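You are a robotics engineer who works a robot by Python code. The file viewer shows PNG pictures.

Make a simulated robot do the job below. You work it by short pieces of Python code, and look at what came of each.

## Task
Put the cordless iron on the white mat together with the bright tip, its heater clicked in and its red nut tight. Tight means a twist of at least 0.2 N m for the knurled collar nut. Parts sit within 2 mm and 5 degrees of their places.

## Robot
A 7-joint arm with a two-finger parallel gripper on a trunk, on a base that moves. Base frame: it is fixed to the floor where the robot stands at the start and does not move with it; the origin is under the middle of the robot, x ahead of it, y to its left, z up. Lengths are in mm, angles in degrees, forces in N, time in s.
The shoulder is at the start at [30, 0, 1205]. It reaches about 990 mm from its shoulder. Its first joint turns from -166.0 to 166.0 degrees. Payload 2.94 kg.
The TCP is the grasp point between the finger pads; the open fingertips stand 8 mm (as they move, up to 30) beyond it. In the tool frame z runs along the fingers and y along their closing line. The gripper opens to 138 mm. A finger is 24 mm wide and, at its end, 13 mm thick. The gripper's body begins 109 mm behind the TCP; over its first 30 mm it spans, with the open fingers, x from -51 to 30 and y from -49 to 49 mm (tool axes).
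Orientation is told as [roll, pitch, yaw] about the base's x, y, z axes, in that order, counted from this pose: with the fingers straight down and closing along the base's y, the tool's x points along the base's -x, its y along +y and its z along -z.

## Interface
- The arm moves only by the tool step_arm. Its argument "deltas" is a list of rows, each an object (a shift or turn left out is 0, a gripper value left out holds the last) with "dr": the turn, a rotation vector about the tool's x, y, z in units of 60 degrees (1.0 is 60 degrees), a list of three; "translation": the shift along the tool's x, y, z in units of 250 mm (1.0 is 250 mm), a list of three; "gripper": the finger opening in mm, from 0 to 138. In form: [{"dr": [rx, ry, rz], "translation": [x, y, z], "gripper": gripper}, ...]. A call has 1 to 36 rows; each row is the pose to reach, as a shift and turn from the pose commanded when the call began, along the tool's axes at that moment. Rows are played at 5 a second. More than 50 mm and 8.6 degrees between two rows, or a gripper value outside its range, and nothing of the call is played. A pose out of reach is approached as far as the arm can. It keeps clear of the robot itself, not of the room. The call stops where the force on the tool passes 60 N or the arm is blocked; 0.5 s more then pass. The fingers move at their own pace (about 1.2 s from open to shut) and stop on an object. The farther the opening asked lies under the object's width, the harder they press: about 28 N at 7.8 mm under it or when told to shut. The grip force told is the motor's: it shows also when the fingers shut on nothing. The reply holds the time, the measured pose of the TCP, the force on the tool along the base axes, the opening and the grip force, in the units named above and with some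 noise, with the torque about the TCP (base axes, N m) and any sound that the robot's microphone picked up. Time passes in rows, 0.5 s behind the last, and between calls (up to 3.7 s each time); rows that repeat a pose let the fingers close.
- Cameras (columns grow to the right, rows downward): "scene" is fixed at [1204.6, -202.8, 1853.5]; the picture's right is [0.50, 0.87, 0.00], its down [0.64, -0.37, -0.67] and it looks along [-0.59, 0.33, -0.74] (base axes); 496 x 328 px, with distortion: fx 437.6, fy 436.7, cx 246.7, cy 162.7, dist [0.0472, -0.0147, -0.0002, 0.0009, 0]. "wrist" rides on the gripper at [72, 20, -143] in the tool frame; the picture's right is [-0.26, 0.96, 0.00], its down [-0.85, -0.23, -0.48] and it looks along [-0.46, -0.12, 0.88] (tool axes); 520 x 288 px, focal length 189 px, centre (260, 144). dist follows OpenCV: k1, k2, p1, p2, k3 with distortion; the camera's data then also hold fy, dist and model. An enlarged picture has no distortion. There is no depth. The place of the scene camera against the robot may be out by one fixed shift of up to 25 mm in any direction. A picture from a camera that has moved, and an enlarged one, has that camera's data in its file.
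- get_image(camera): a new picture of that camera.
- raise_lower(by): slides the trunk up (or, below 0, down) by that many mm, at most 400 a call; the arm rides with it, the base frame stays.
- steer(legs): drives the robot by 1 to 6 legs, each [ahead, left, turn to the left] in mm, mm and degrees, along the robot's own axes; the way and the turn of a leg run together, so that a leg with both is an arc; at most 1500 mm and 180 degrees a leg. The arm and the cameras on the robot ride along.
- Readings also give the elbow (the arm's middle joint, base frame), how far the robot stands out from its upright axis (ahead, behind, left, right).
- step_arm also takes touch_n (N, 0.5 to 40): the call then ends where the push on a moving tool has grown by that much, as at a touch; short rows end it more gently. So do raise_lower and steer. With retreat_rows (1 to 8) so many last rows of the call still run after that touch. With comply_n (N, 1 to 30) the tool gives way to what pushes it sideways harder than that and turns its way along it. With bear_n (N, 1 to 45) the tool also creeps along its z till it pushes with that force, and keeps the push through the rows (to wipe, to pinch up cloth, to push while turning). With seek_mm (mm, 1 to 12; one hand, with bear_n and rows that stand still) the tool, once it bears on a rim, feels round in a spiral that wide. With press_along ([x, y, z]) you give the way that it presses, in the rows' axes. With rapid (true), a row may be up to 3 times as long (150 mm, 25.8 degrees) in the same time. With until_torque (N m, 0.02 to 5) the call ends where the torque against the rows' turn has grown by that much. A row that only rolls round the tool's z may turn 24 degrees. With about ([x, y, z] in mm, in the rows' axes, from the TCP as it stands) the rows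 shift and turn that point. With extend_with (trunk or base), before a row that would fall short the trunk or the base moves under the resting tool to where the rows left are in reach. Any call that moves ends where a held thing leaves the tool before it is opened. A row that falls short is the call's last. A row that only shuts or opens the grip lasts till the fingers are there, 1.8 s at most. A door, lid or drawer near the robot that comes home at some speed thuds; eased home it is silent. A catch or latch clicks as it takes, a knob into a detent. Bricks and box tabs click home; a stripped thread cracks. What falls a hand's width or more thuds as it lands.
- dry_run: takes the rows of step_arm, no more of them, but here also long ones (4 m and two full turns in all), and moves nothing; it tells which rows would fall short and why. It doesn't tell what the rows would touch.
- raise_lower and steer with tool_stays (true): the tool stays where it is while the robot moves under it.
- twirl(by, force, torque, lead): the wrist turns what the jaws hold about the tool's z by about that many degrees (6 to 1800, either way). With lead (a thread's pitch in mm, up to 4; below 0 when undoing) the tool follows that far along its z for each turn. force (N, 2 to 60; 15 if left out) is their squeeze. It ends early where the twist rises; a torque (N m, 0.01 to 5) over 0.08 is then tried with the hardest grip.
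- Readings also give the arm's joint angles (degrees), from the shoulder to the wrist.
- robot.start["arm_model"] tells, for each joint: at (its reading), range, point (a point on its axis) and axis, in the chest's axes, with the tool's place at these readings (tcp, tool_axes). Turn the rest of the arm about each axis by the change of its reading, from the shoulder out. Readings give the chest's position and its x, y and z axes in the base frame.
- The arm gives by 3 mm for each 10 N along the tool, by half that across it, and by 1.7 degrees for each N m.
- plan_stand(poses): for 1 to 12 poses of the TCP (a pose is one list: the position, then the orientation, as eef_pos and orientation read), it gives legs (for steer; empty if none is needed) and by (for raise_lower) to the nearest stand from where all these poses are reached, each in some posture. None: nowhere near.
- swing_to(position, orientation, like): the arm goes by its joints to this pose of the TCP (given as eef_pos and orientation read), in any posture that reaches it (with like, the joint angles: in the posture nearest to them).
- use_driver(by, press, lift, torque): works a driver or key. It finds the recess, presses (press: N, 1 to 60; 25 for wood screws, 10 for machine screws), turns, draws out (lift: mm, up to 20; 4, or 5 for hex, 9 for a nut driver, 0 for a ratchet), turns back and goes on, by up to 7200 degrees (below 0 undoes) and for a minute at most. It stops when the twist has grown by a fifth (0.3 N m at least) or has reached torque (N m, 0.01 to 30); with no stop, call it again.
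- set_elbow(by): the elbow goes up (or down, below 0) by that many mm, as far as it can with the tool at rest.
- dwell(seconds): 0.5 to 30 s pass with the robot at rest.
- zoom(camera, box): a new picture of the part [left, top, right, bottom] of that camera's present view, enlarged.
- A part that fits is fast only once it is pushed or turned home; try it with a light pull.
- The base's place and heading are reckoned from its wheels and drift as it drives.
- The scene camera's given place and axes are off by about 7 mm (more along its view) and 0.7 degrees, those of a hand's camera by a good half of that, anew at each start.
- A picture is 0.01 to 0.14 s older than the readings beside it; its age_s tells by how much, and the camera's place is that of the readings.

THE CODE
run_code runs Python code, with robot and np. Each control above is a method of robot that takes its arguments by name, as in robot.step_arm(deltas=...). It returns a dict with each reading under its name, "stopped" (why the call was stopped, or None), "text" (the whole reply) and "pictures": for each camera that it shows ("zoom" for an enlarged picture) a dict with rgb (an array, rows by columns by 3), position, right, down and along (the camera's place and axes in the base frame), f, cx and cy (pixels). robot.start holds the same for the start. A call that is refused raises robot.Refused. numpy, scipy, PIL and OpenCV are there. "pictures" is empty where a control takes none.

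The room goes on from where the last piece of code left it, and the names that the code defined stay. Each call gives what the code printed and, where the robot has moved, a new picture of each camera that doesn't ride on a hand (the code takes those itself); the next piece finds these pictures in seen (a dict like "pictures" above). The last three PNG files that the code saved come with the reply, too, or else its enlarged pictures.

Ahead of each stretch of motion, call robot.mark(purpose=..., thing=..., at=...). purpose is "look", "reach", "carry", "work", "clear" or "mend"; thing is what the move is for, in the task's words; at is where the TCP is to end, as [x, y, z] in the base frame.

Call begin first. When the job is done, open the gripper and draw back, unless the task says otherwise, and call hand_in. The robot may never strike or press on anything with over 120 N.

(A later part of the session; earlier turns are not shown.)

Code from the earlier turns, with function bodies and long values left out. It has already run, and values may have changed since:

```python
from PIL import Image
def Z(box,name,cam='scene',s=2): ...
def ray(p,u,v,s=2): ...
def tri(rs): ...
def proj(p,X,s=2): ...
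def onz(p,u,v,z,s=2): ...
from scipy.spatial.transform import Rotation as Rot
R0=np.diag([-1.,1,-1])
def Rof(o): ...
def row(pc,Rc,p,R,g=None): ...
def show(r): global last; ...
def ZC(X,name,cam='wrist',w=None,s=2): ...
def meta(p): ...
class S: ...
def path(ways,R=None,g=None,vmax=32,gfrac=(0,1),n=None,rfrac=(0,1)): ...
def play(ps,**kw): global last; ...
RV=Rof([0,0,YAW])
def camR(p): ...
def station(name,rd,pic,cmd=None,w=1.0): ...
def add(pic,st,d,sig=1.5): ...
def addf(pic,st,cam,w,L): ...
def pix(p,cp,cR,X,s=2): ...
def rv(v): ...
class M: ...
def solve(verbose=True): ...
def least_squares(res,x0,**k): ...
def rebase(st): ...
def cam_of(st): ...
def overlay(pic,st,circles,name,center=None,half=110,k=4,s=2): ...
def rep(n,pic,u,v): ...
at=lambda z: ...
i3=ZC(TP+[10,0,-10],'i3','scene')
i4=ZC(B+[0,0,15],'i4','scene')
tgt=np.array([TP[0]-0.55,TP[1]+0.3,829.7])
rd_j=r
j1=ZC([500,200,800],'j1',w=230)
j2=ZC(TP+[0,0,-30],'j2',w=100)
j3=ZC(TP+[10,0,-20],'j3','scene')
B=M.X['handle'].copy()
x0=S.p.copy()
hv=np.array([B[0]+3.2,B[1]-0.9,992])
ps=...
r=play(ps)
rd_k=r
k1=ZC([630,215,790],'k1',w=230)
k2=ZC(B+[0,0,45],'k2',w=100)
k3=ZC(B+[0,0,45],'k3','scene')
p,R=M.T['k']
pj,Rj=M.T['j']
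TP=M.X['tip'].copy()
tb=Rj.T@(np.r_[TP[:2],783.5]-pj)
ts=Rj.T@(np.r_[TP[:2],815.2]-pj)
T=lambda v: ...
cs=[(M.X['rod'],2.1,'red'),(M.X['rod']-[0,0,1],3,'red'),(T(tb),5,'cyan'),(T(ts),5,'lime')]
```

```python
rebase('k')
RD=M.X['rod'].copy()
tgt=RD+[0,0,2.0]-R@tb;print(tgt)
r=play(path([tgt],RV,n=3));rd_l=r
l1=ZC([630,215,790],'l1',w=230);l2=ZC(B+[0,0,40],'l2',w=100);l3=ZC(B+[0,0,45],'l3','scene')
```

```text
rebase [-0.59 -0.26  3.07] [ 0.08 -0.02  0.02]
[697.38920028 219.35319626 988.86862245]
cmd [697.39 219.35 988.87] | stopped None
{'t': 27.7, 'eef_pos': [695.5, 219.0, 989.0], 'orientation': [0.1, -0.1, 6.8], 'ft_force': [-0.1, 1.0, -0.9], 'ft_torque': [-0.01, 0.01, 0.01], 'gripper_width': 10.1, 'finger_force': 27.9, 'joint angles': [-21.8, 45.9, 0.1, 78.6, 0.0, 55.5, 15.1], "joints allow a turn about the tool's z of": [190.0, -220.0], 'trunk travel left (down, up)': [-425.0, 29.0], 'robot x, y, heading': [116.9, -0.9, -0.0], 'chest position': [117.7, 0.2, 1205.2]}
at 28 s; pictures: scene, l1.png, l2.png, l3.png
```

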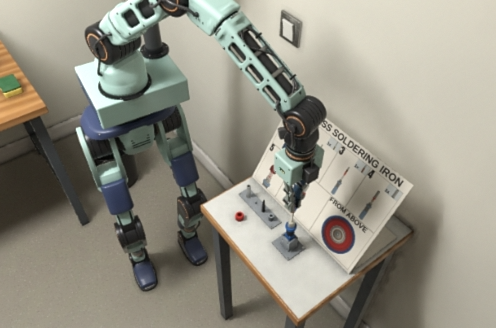

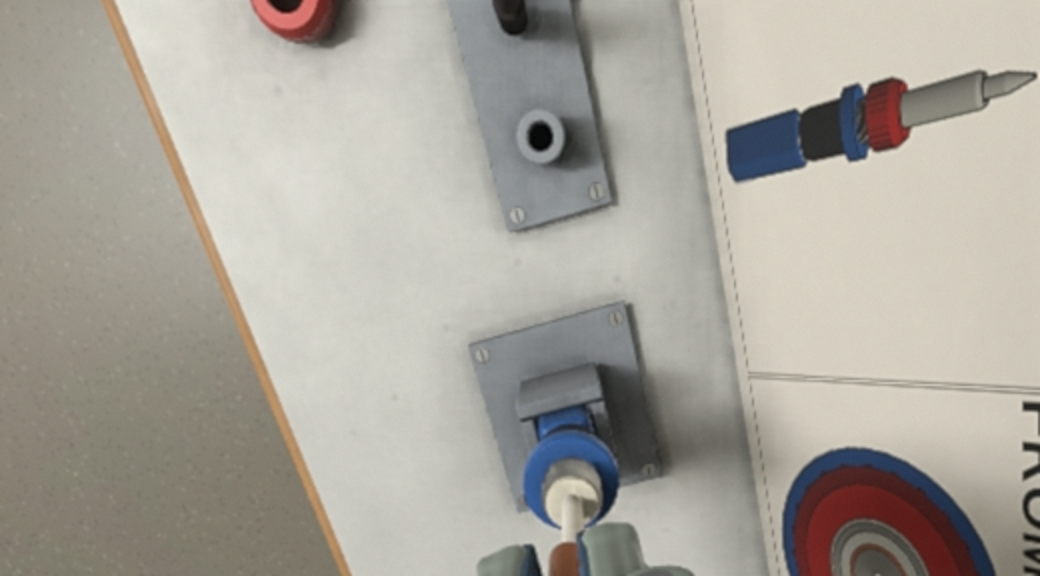

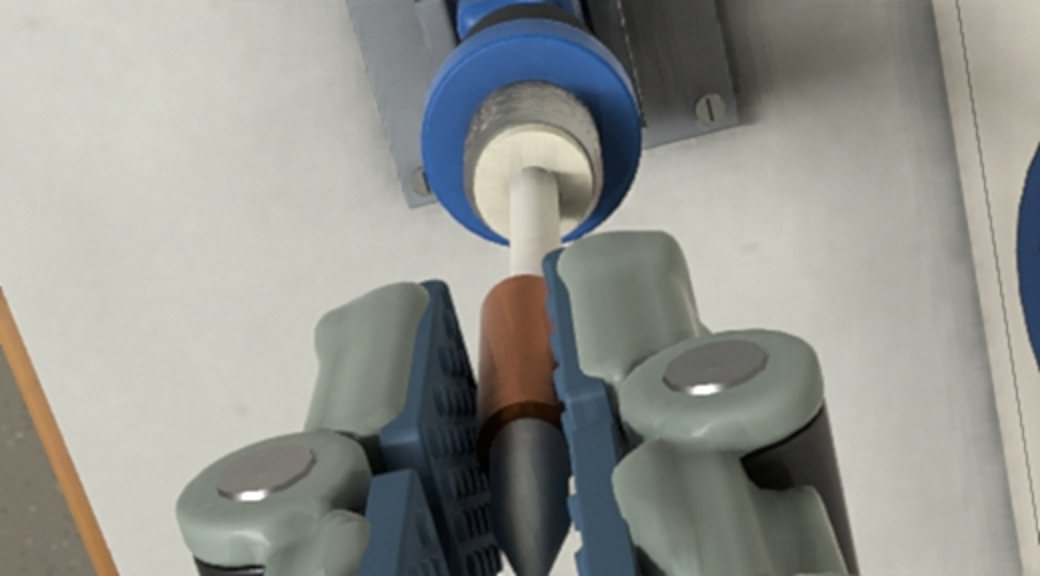

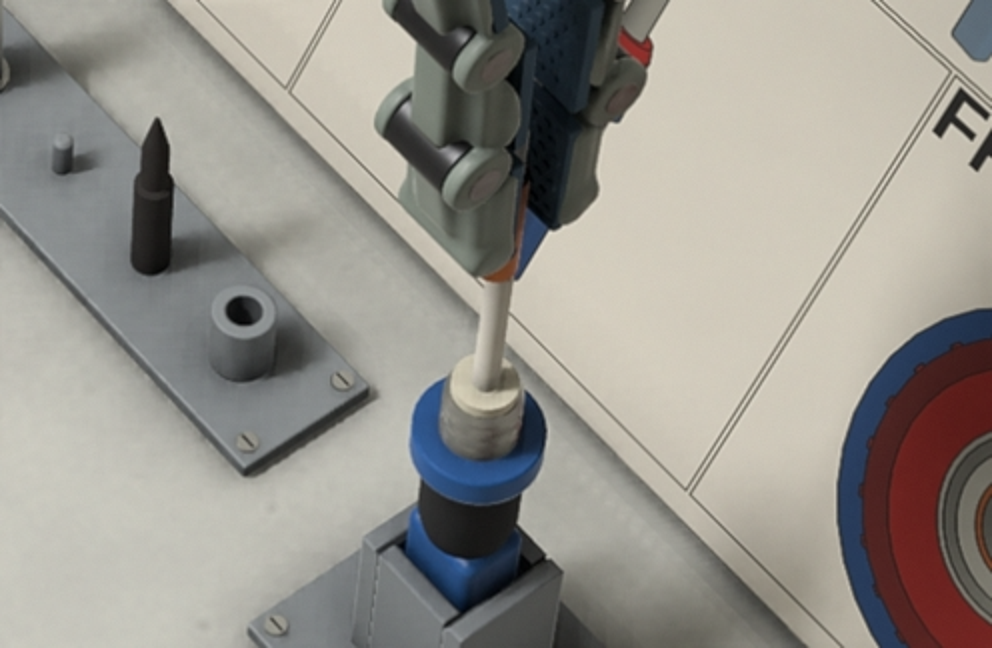

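```python
station('l',rd_l,l1)
add(l1,'l',dict(r3=(597,191),r4=(517,215),s1=(481,355),s2=(616,318),s3=(648,470)))
add(l2,'l',dict(s3=(709,108),fl2=(533,183)))
addf(l3,'l','s',9.5,[('hp',-1,-1,495,63),('hd',-1,-1,483,183),('hd',-1,1,621,96),('tipc',-1,1,555,229)])
solve(False)
for s in'jkl':print(s,M.T[s][0].round(2),Rot.from_matrix(M.T[s][1]@R0.T).as_euler('xyz',degrees=True).round(2))
p,R=M.T['l'];RD=M.X['rod'].copy();print('rod in tool',R.T@(RD-p),'tb',tb)
cs=[(M.X['rod']-[0,0,1],3,'red'),(M.X['rod']-[0,0,15],3,'red'),(T(tb),5,'cyan'),(T(ts),5,'lime'),(M.X['fl2'],7.5,'yellow')]
print(overlay(l2,'l',cs,'a.png',center=T(tb+[0,0,8]),half=115),overlay(l3,None,cs,'b.png',center=T(tb),half=80))
```

```text
l [  71.84   19.82 -142.99] [ 0.15 -0.22  0.06]
j [529.16 214.34 830.94] [-0.06 -0.09  6.86]
k [701.4  219.38 995.06] [ 0.08 -0.03  6.82]
l [696.39 218.68 988.94] [ 0.05 -0.14  6.82]
rod in tool [-2.57555654  0.86445382 49.46067739] tb [-1.74750145  0.18155623 47.39793992]
(206, 87, 8) (208, 90, 8)
at 28 s; pictures: a.png, b.png
```

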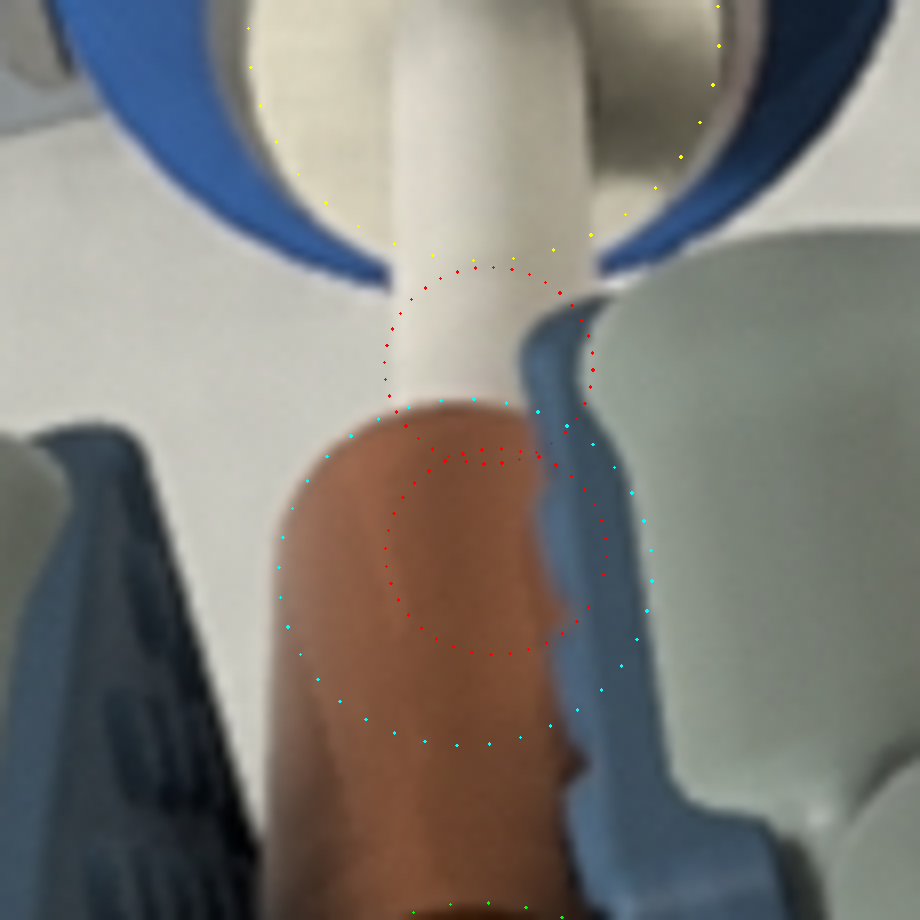

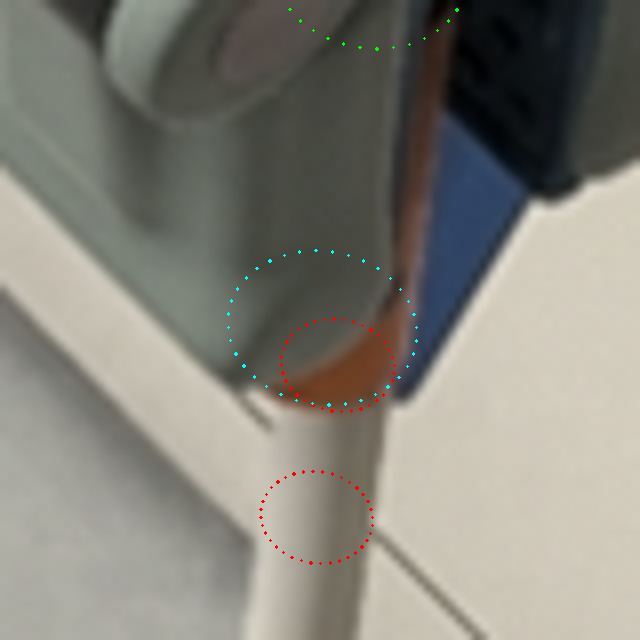

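```python
rebase('l')
tb=np.array([-1.65,0.05,47.4])
xy=(RD-R@tb)[:2];print(xy)
ps=[at(z) for z in(988.5,987.5,986,984.5,982.5,980,976,972,968,964,961,958.5,956,954,952)]
r=play(ps,touch_n=4);print(r['text']);rd_m=r
m1=ZC([630,215,790],'m1',w=230);m2=ZC(B+[0,0,25],'m2',w=100);m3=ZC(B+[0,0,25],'m3','scene')
```

```text
rebase [-1.   -0.67  0.07] [ 0.07 -0.13  0.02]
[697.21610181 219.60136108]
cmd [697.9 220.4 956.6] | stopped stopped in row 15: the force on the tool changed by as much as was asked; the commanded pose now lies on the row's line, as far along as the tool got
{'t': 31.1, 'eef_pos': [697.9, 220.4, 956.6], 'orientation': [0.0, -0.1, 6.8], 'ft_force': [0.6, 0.1, 0.7], 'ft_torque': [0.0, -0.01, 0.02], 'gripper_width': 10.1, 'finger_force': 27.6, 'joint angles': [-21.9, 48.9, 0.1, 78.8, -0.1, 52.3, 15.2], "joints allow a turn about the tool's z of": [190.0, -220.0], 'trunk travel left (down, up)': [-425.0, 29.0], 'robot x, y, heading': [116.9, -0.9, -0.0], 'chest position': [117.7, 0.2, 1205.1], 'stopped in row 15': "the force on the tool changed by as much as was asked; the commanded pose now lies on the row's line, as far along as the tool got"}
t: 31.1
eef_pos: [697.9, 220.4, 956.6]
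orientation: [0.0, -0.1, 6.8]
ft_force: [0.6, 0.1, 0.7]
ft_torque: [0.0, -0.01, 0.02]
gripper_width: 10.1
finger_force: 27.6
joint angles: [-21.9, 48.9, 0.1, 78.8, -0.1, 52.3, 15.2]
elbow: [419.2, 109.2, 1414.9]
joints allow a turn about the tool's z of: [190.0, -220.0]
trunk travel left (down, up): [-425.0, 29.0]
robot x, y, heading: [116.9, -0.9, -0.0]
stands out: [631.0, 283.0, 283.0, 283.0]
chest position: [117.7, 0.2, 1205.1]
chest axes: [[1.0, -0.0008, 0.0001], [0.0008, 1.0, 0.0], [-0.0001, 0.0, 1.0]]
stopped in row 15: the force on the tool changed by as much as was asked; the commanded pose now lies on the row's line, as far along as the tool got
at 31 s; pictures: scene, m1.png, m2.png, m3.png
```

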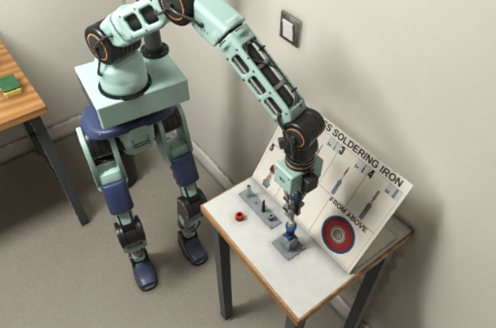

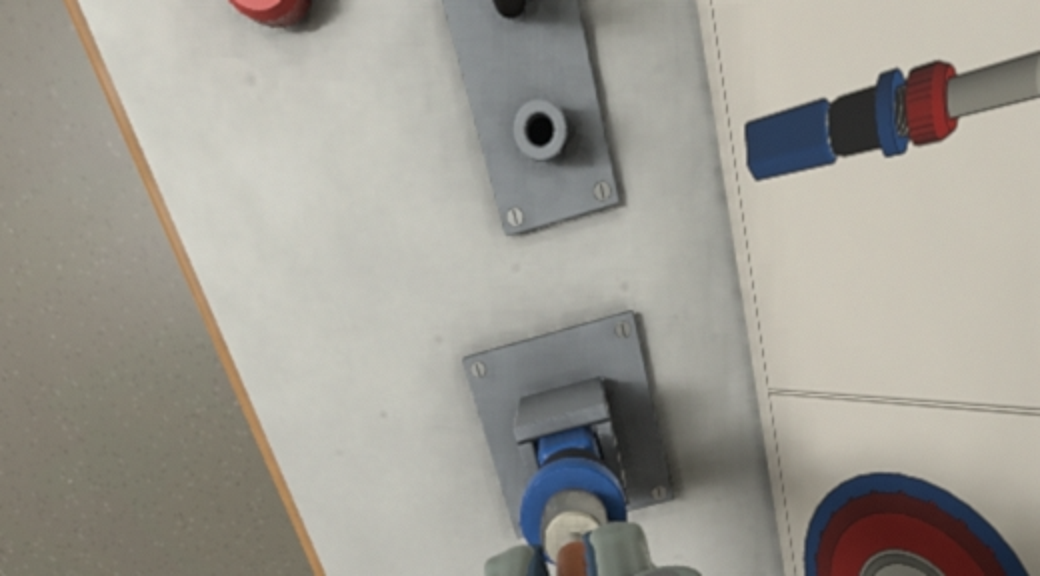

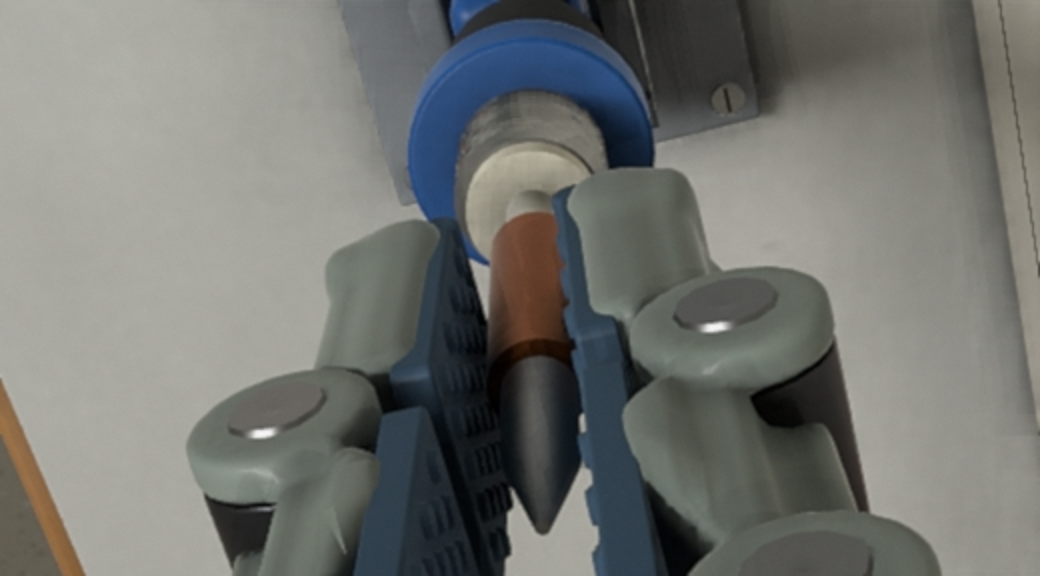

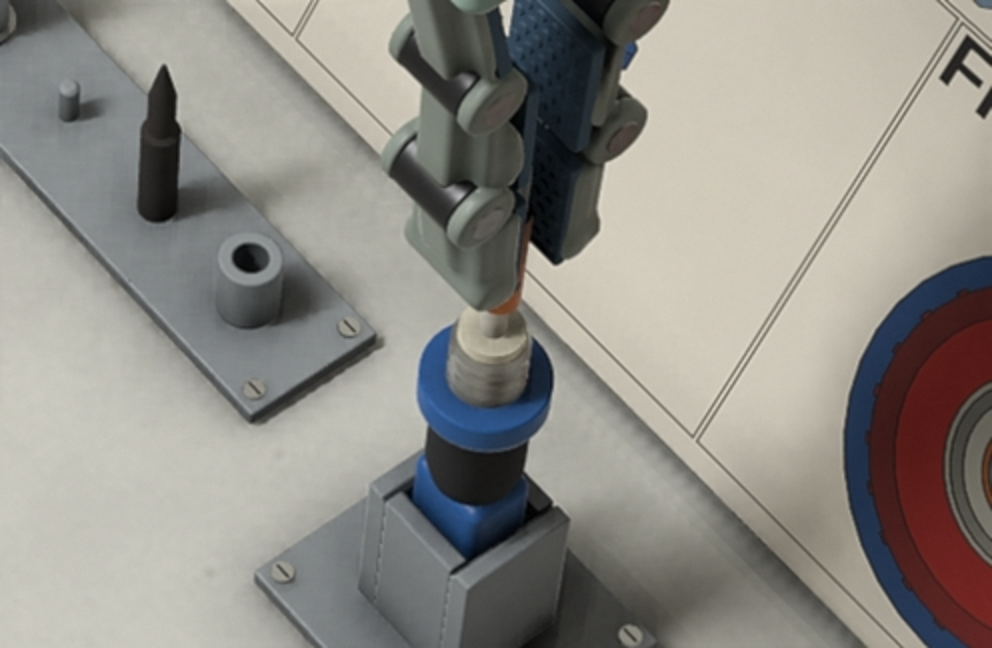

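```python
S.p=np.r_[xy,956.6]
robot.mark(purpose='clear',thing='bright tip',at=[xy[0],xy[1],956.6])
r=play([(S.p.copy(),RV,28.)])
SL=M.X['sleeve'].copy()
robot.mark(purpose='reach',thing='sleeve',at=[SL[0],SL[1],841.5])
hv=np.array([SL[0]-1.5,SL[1]+0.3,874])
ps=path([[xy[0]-12,xy[1]-1.4,968],[xy[0]-45,xy[1]-4.5,972],[545,212,925],[hv[0]+5,hv[1],890],hv],RV,vmax=30)
r=play(ps);rd_n=r
n1=ZC([490,190,800],'n1',w=200);n2=ZC(SL+[0,0,-20],'n2',w=110);n3=ZC(SL+[20,0,-10],'n3','scene');n4=ZC(B+[0,0,35],'n4','scene')
Image.open('n1.png').save('a.png');Image.open('n2.png').save('b.png');Image.open('n3.png').save('c.png')
```

```text
cmd [697.22 219.6  956.6 ] | stopped None
{'t': 31.9, 'eef_pos': [697.5, 222.0, 956.7], 'orientation': [0.0, -0.1, 6.8], 'ft_force': [0.2, 0.2, 0.3], 'mean force': [-0.06, -0.09, 0.15], 'ft_torque': [-0.01, 0.0, 0.03], 'gripper_width': 28.2, 'finger_force': 0.0, 'joint angles': [-21.9, 48.8, 0.1, 79.0, -0.1, 52.2, 15.3], "joints allow a turn about the tool's z of": [190.0, -220.0], 'trunk travel left (down, up)': [-425.0, 29.0], 'robot x, y, heading': [116.9, -0.9, -0.0], 'chest position': [117.7, 0.3, 1205.2]}
cmd [493.52 210.49 874.  ] | stopped None
{'t': 34.8, 'eef_pos': [493.4, 210.9, 874.7], 'orientation': [0.0, -0.1, 6.8], 'ft_force': [-0.6, 0.5, -0.4], 'ft_torque': [-0.01, 0.01, 0.02], 'gripper_width': 28.2, 'finger_force': 0.0, 'joint angles': [-31.5, 38.9, 0.0, 121.2, 0.1, 20.0, 24.7], "joints allow a turn about the tool's z of": [200.0, -250.0], 'trunk travel left (down, up)': [-425.0, 29.0], 'robot x, y, heading': [116.9, -0.9, -0.0], 'chest position': [117.7, 0.2, 1205.2]}
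at 35 s; pictures: scene, a.png, b.png, c.png
```

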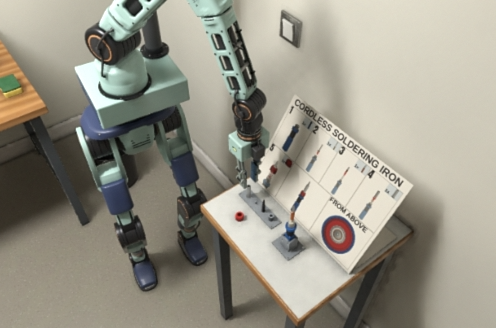

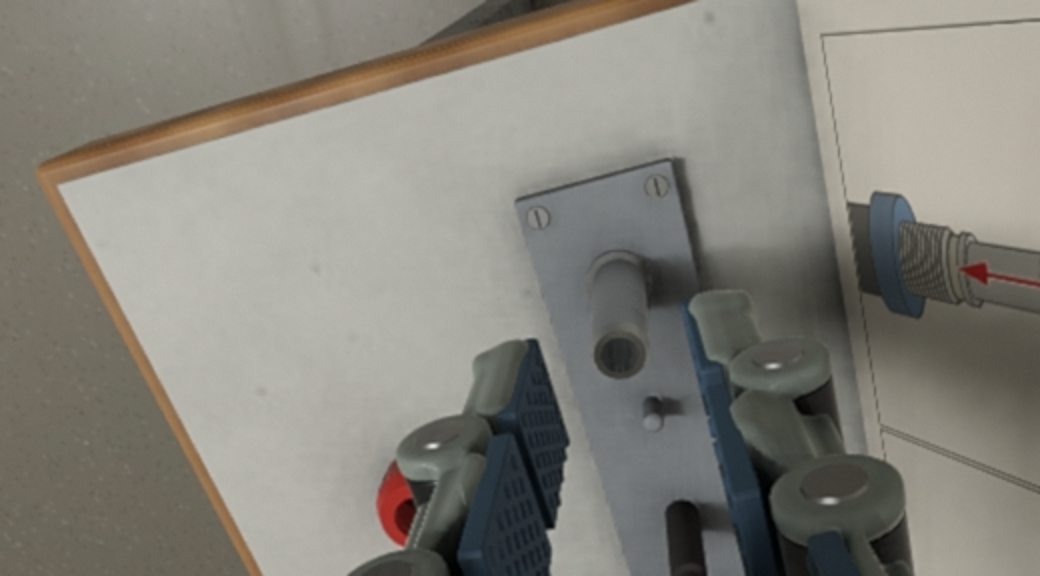

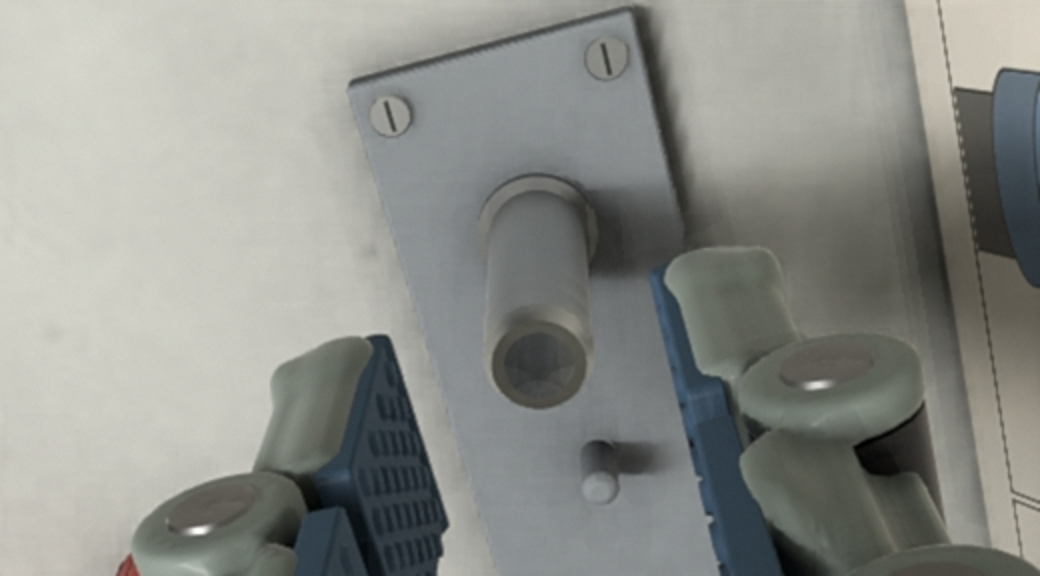

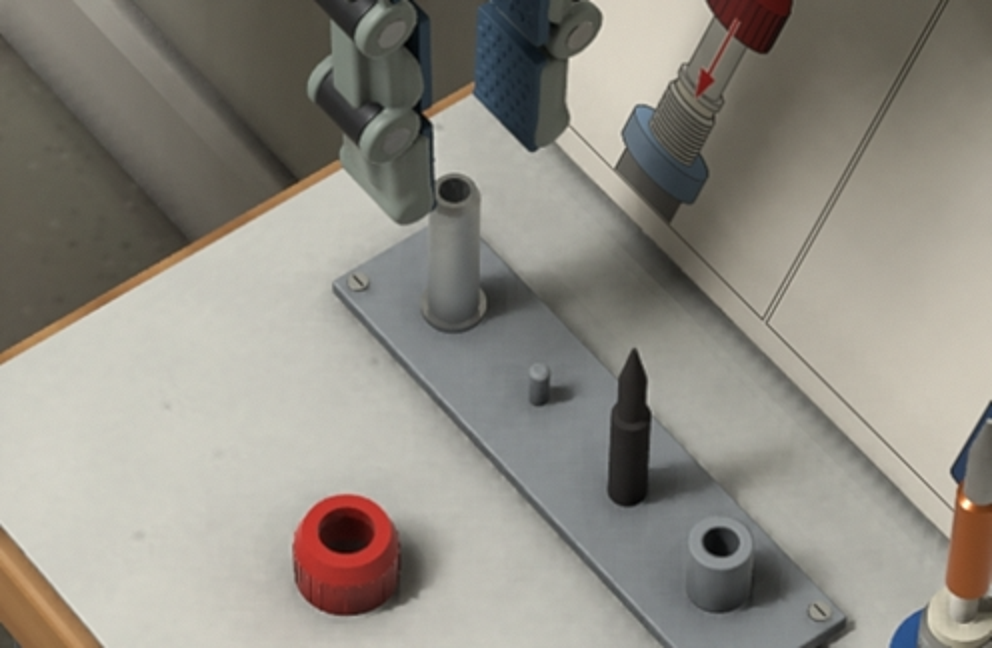

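View /workdir/runs/start0/n4.png

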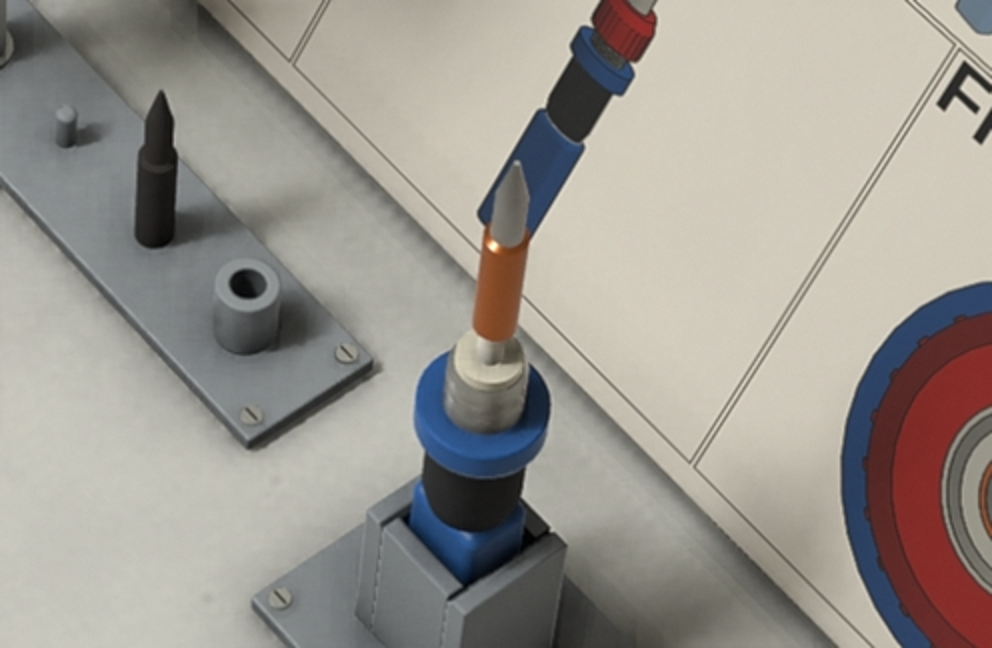

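```python
station('n',rd_n,n1)
add(n1,'n',dict(sleeve=(620,355),r1=(538,217),r2=(656,186),peg=(653,421)))
add(n2,'n',dict(sleeve=(539,364),r1=(390,116),r2=(606,58),peg=(600,488)))
add(n3,None,dict(sleeve=(455,189),r1=(358,282),r3=(819,610),nut=(346,530),peg=(540,370)))
addf(n3,'n','s',28.2,[('hp',-1,-1,392,31),('hd',-1,-1,397,138),('hd',-1,1,580,33),('tipc',1,1,475,91),('tipc',-1,1,531,150)])
addf(n2,'n','w',28.2,[('tipc',1,-1,387,336),('tipc',-1,-1,448,525),('tipc',1,1,651,275),('hd',1,-1,211,509),('hd',1,1,826,366)])
solve(False);p,R=M.T['n'];SL=M.X['sleeve'].copy();print(p,SL,R.T@(SL-p))
cs=[(SL,4,'red'),(SL-[0,0,1.5],6.5,'lime'),(np.r_[SL[:2],785],8.25,'cyan')]
print(overlay(n2,'n',cs,'a.png',center=SL-[0,0,24],half=130),overlay(n3,None,cs,'b.png',center=SL-[0,0,24],half=100))
assert np.linalg.norm((SL-p)[:2])<5
rebase('n')
tgt=np.array([SL[0],SL[1]+0.2,841.0])
robot.mark(purpose='reach',thing='sleeve',at=tgt.tolist())
ps=path([[tgt[0],tgt[1],860],tgt],RV,22,vmax=12);ps+=[(tgt,RV,0.)]
r=play(ps);rd_o=r
o2=ZC(SL+[0,0,-30],'o2',w=130);o3=ZC(SL+[20,0,-10],'o3','scene')
```

```text
n [  72.08   20.11 -143.63] [ 0.13 -0.2   0.15]
[493.52907475 211.1026618  875.03581636] [494.9990866  210.19537168 831.15797532] [-1.2904148  -1.04221208 43.88049303]
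(203, 80, 8) (177, 74, 8)
rebase [0.01 0.61 1.04] [-0.03 -0.09 -0.01]
cmd [495.  210.4 841. ] | stopped None
{'t': 36.7, 'eef_pos': [493.2, 211.3, 840.7], 'orientation': [0.0, 0.1, 6.7], 'ft_force': [0.0, -0.5, 0.0], 'ft_torque': [0.06, -0.03, 0.0], 'gripper_width': 13.4, 'finger_force': 27.6, 'joint angles': [-31.4, 44.2, 0.0, 119.7, 0.1, 16.2, 24.6], "joints allow a turn about the tool's z of": [210.0, -260.0], 'trunk travel left (down, up)': [-425.0, 29.0], 'robot x, y, heading': [116.9, -0.9, -0.0], 'chest position': [117.7, 0.2, 1205.2]}
at 37 s; pictures: scene, b.png, o2.png, o3.png
```

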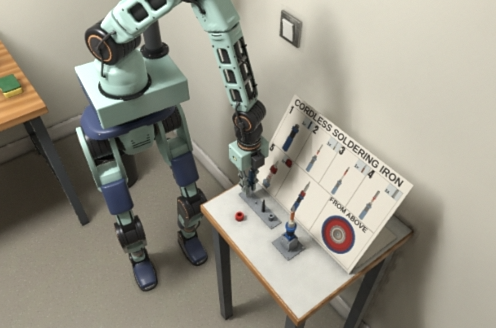

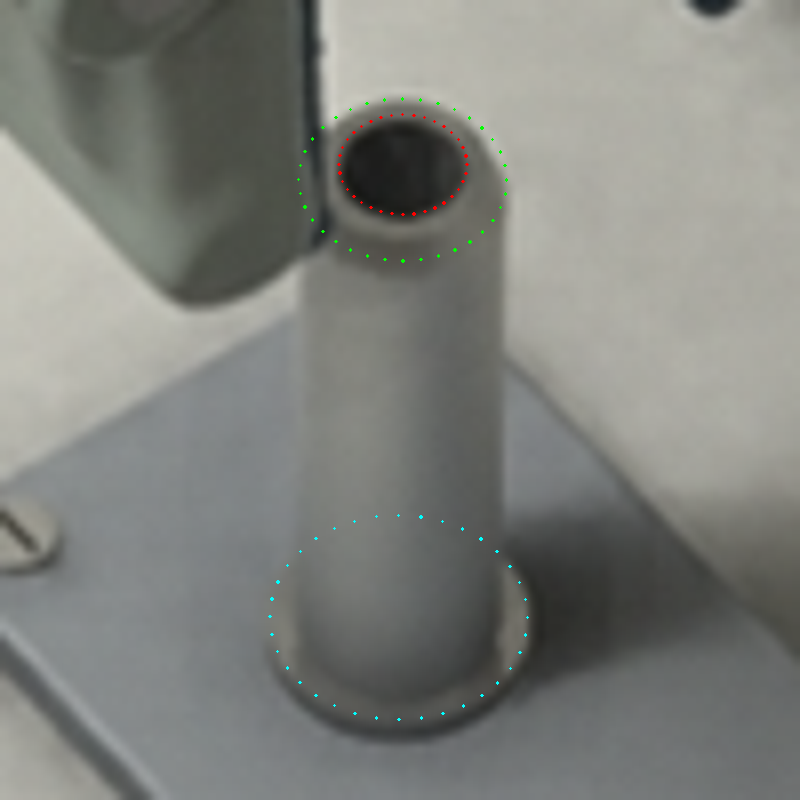

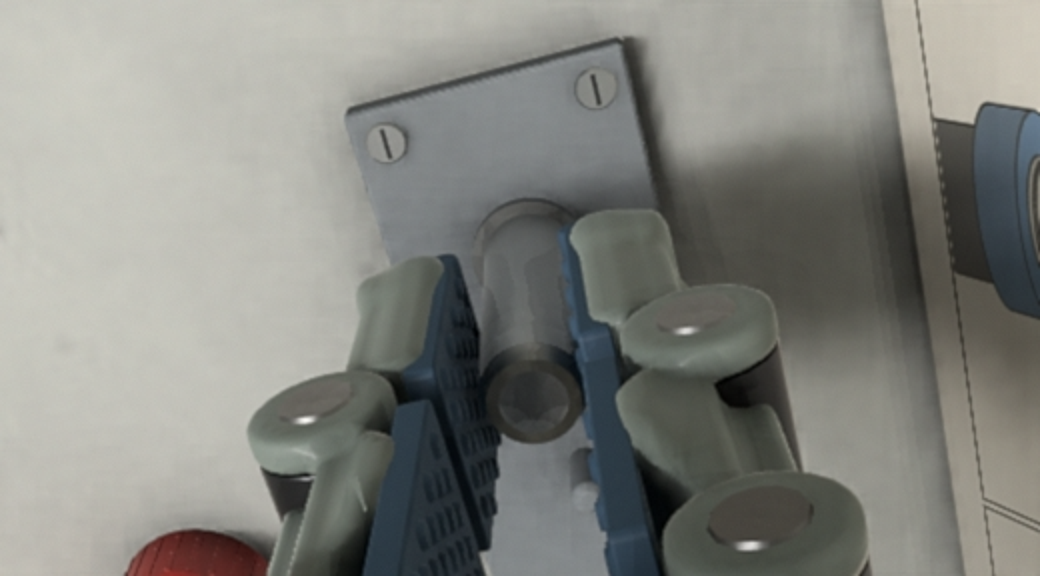

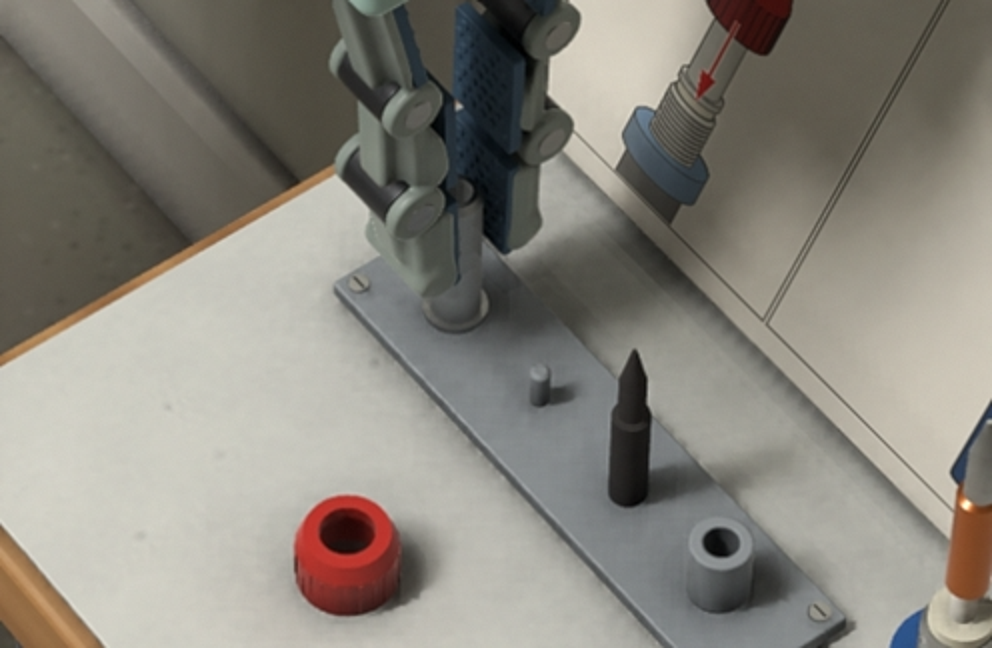

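```python
robot.mark(purpose='carry',thing='sleeve',at=[B[0],B[1],954.5])
x0=S.p.copy();hv=np.array([699.0,219.3,1028.5])
ps=path([[x0[0],x0[1],865],[x0[0]+0.3,x0[1],895],[x0[0]+40,x0[1]+1.5,975],[610,216,1030],[hv[0]-22,hv[1],1040],hv],RV,vmax=28)
print(np.array([p for p,_,_ in ps]).round(1))
r=play(ps);rd_p=r
p1=ZC([630,215,790],'p1',w=230);p2=ZC(B+[0,0,65],'p2',w=110);p3=ZC(B+[0,0,55],'p3','scene')
```

```text
[[ 495.   210.4  843.9]
 [ 495.   210.4  852.3]
 [ 495.   210.4  865.4]
 [ 495.1  210.4  882.7]
 [ 495.9  210.4  902.7]
 [ 502.7  210.6  925.1]
 [ 515.5  211.1  948.5]
 [ 531.4  211.7  970.5]
 [ 548.8  212.6  990.4]
 [ 570.4  213.8 1009.4]
 [ 593.9  215.1 1024. ]
 [ 616.7  216.4 1031.7]
 [ 639.8  217.8 1036.4]
 [ 660.8  218.9 1039.2]
 [ 677.4  219.3 1040. ]
 [ 689.2  219.3 1035.6]
 [ 696.5  219.3 1030.4]
 [ 699.   219.3 1028.5]]
cmd [ 699.   219.3 1028.5] | stopped None
{'t': 40.6, 'eef_pos': [699.8, 219.1, 1027.0], 'orientation': [0.0, 0.2, 6.7], 'ft_force': [-0.2, 0.4, 0.5], 'ft_torque': [-0.01, 0.01, -0.03], 'gripper_width': 13.4, 'finger_force': 27.9, 'joint angles': [-22.0, 43.5, -0.4, 76.1, 0.4, 60.6, 14.8], "joints allow a turn about the tool's z of": [190.0, -220.0], 'trunk travel left (down, up)': [-425.0, 29.0], 'robot x, y, heading': [116.9, -0.9, -0.0], 'chest position': [117.9, 0.2, 1205.2]}
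at 41 s; pictures: scene, p1.png, p2.png, p3.png
```

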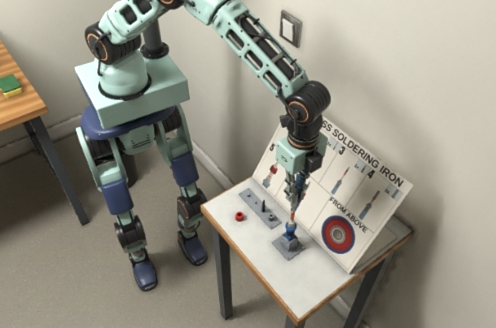

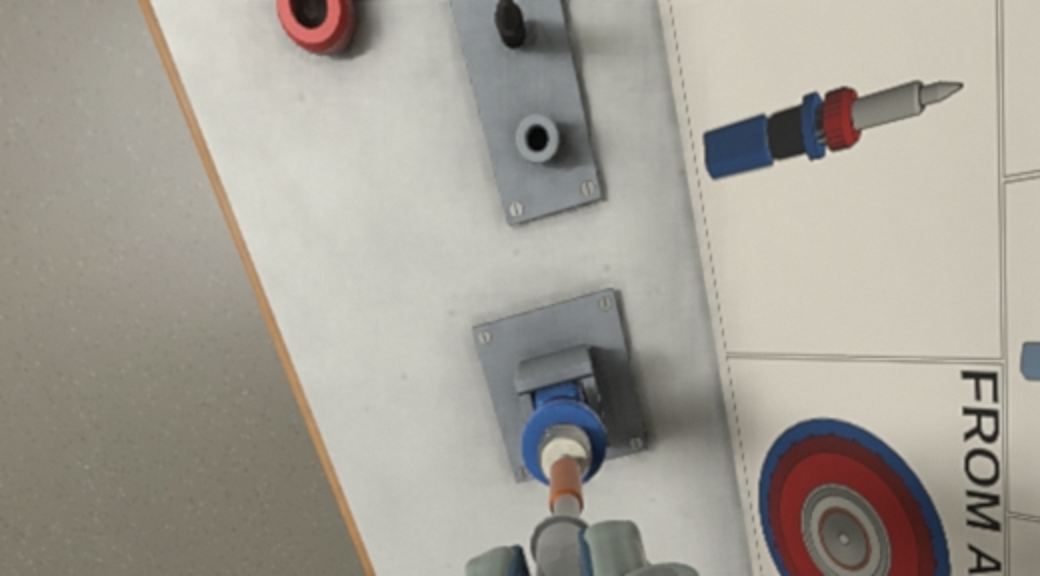

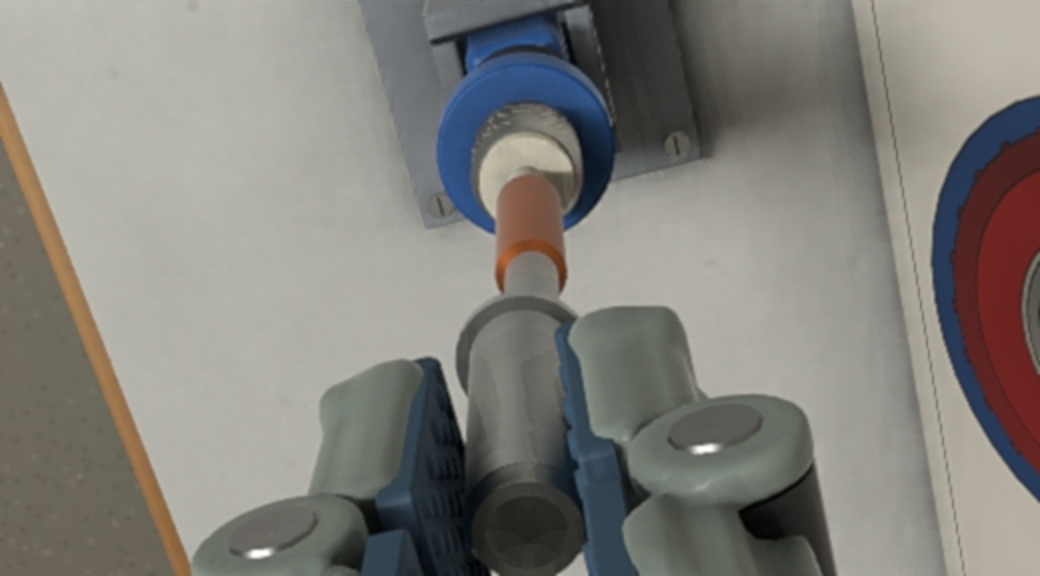

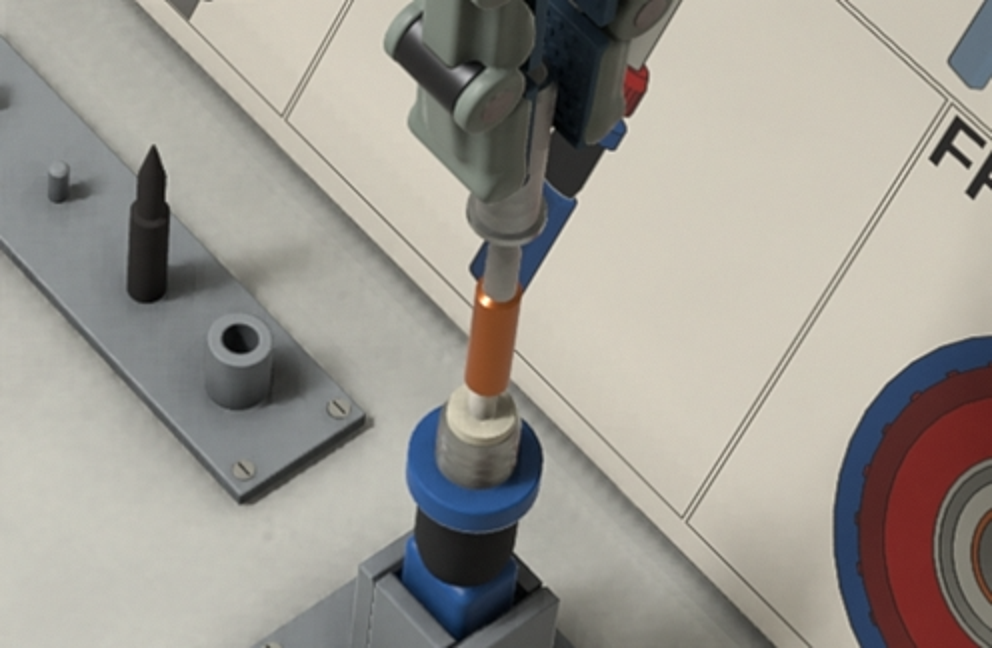

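```python
station('o',rd_o,o2);station('p',rd_p,p1)
add(o2,'o',dict(r1=(387,143),r2=(595,89)))
addf(o2,'o','w',13.4,[('hd',1,-1,315,401),('hd',1,1,695,312),('hp',1,1,760,517)])
addf(o3,'o','s',13.4,[('hp',-1,-1,420,110),('hd',-1,-1,422,216),('hp',-1,1,557,32),('hd',-1,1,552,138),('tipc',-1,1,503,253)])
add(p1,'p',dict(r3=(588,188),r4=(516,209),s1=(485,337),s2=(605,303),s3=(636,443),s4=(521,474)))
add(p2,'p',dict(s3=(677,145),s4=(441,206),sh=(531,274)))
add(n4,None,dict(sh=(507,234)))
addf(p3,'p','s',13.4,[('hd',-1,-1,498,104),('hd',-1,1,650,14),('tipc',-1,1,580,148)])
solve(False)
for s in'op':print(s,M.T[s][0].round(2),Rot.from_matrix(M.T[s][1]@R0.T).as_euler('xyz',degrees=True).round(2))
p,R=M.T['p'];po,Ro=M.T['o'];SL=M.X['sleeve'];SH=M.X['sh'].copy()
sb=Ro.T@(np.r_[SL[:2],783.5]-po);st_=Ro.T@(SL-po);print('sleeve bottom, top in tool',sb,st_,'shoulder',SH,R.T@(SH-p))
sb[1]=0;st_[1]=0
cs=[(SH,5,'red'),(SH-[0,0,31],5,'red'),(T(sb-[0,0,1.5]),8.5,'cyan'),(T(st_),4,'lime'),(M.X['fl2'],7.5,'yellow')]
print(overlay(p2,'p',cs,'a.png',center=T(sb),half=220,k=2),overlay(p3,None,cs,'b.png',center=SH,half=130,k=3))
```

```text
o [  71.95   17.89 -142.77] [ 0.01 -0.12  0.05]
p [  72.16   19.09 -143.75] [-0.   -0.18  0.05]
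o [493.87 210.62 840.64] [-0.03  0.06  6.8 ]
p [ 699.13  218.96 1027.42] [-0.01  0.27  6.73]
sleeve bottom, top in tool [-1.03519347 -0.4242837  57.13899206] [-0.98237801 -0.45103393  9.48249054] shoulder [699.14789647 220.2715038  942.23742201] [-0.56972846  1.32138498 85.17603641]
(152, 67, 4) (184, 79, 6)
at 41 s; pictures: a.png, b.png
```

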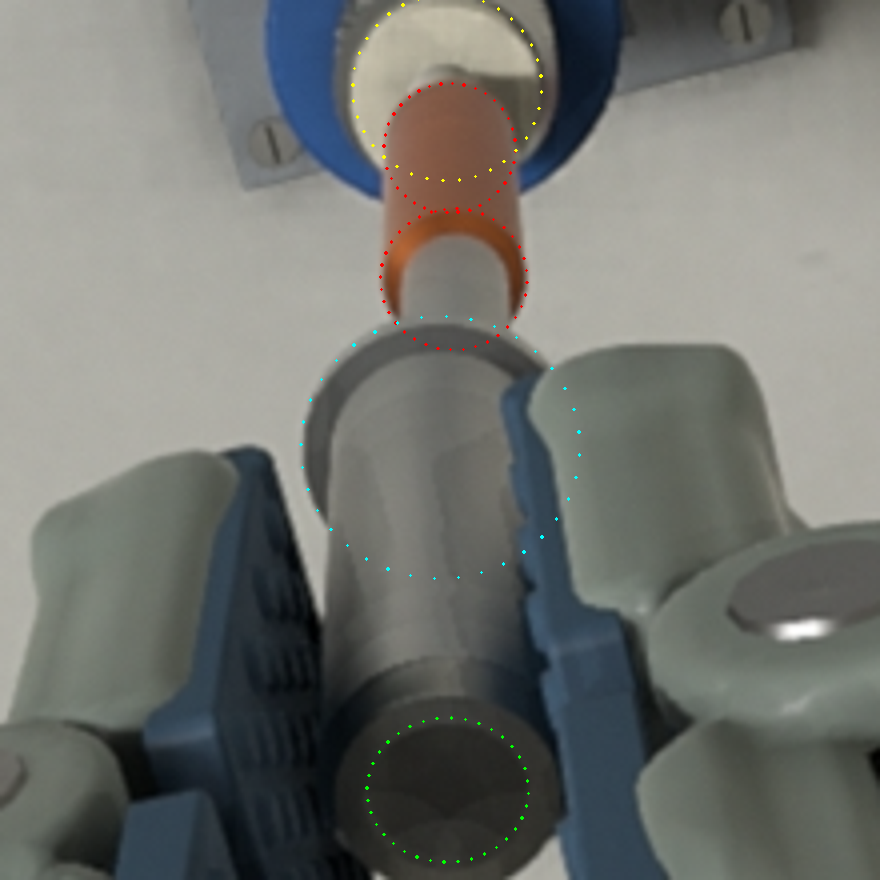

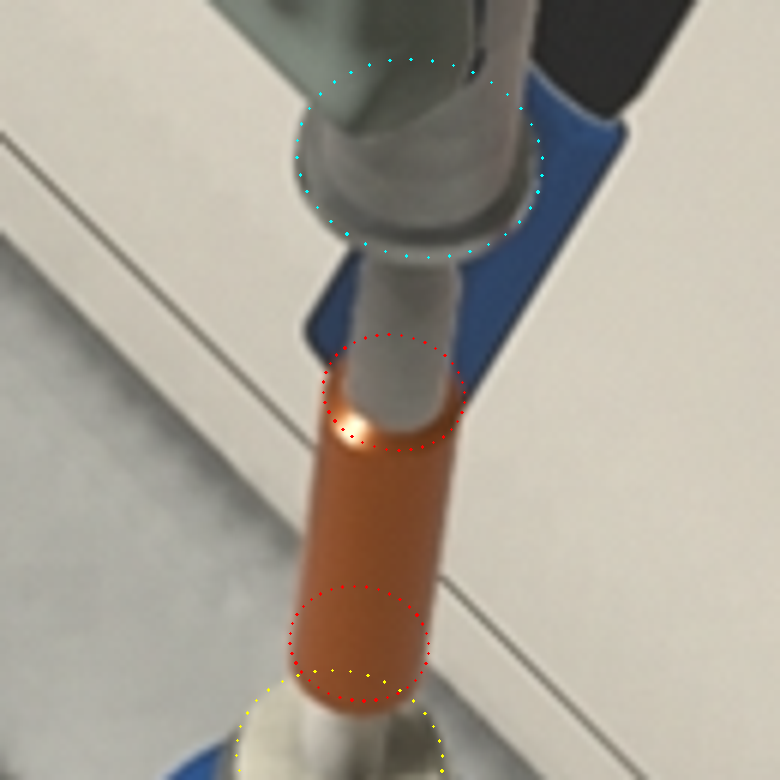

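```python
rebase('p')
sb=np.array([-1.15,-0.05,57.1]);xy=(SH-R@sb)[:2]-[0.2,0];print(xy)
x0=S.p.copy()
ps=[(np.r_[x0[:2]+(xy-x0[:2])*0.6,1025],RV,None)]+[at(z) for z in(1021,1016,1011,1006,1002,999,996,993,989,984,979,974,969,965,961,958,955.5,953,951,949)]
r=play(ps,touch_n=4);print(r['text']);rd_q=r
q_1=ZC([630,215,790],'q_1',w=230);q_2=ZC(B+[0,0,25],'q_2',w=110);q_3=ZC(B+[0,0,25],'q_3','scene')
```

```text
rebase [ 0.13 -0.34 -1.08] [-0.05  0.27 -0.07]
[698.06437212 220.23249643]
cmd [699.  220.5 954.6] | stopped stopped in row 21: the force on the tool changed by as much as was asked; the commanded pose now lies on the row's line, as far along as the tool got
{'t': 45.4, 'eef_pos': [699.0, 220.5, 954.6], 'orientation': [0.0, 0.1, 6.7], 'ft_force': [-0.1, 0.3, 0.3], 'ft_torque': [0.01, 0.05, 0.01], 'gripper_width': 13.4, 'finger_force': 27.8, 'joint angles': [-22.1, 49.3, -0.3, 78.4, 0.3, 52.4, 14.9], "joints allow a turn about the tool's z of": [190.0, -220.0], 'trunk travel left (down, up)': [-425.0, 29.0], 'robot x, y, heading': [116.9, -0.9, -0.0], 'chest position': [117.7, 0.2, 1205.1], 'stopped in row 21': "the force on the tool changed by as much as was asked; the commanded pose now lies on the row's line, as far along as the tool got"}
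t: 45.4
eef_pos: [699.0, 220.5, 954.6]
orientation: [0.0, 0.1, 6.7]
ft_force: [-0.1, 0.3, 0.3]
ft_torque: [0.01, 0.05, 0.01]
gripper_width: 13.4
finger_force: 27.8
joint angles: [-22.1, 49.3, -0.3, 78.4, 0.3, 52.4, 14.9]
elbow: [422.5, 109.7, 1413.8]
joints allow a turn about the tool's z of: [190.0, -220.0]
trunk travel left (down, up): [-425.0, 29.0]
robot x, y, heading: [116.9, -0.9, -0.0]
stands out: [633.0, 283.0, 283.0, 283.0]
chest position: [117.7, 0.2, 1205.1]
chest axes: [[1.0, -0.0008, 0.0001], [0.0008, 1.0, 0.0], [-0.0001, 0.0, 1.0]]
stopped in row 21: the force on the tool changed by as much as was asked; the commanded pose now lies on the row's line, as far along as the tool got
at 45 s; pictures: scene, q_1.png, q_2.png, q_3.png
```

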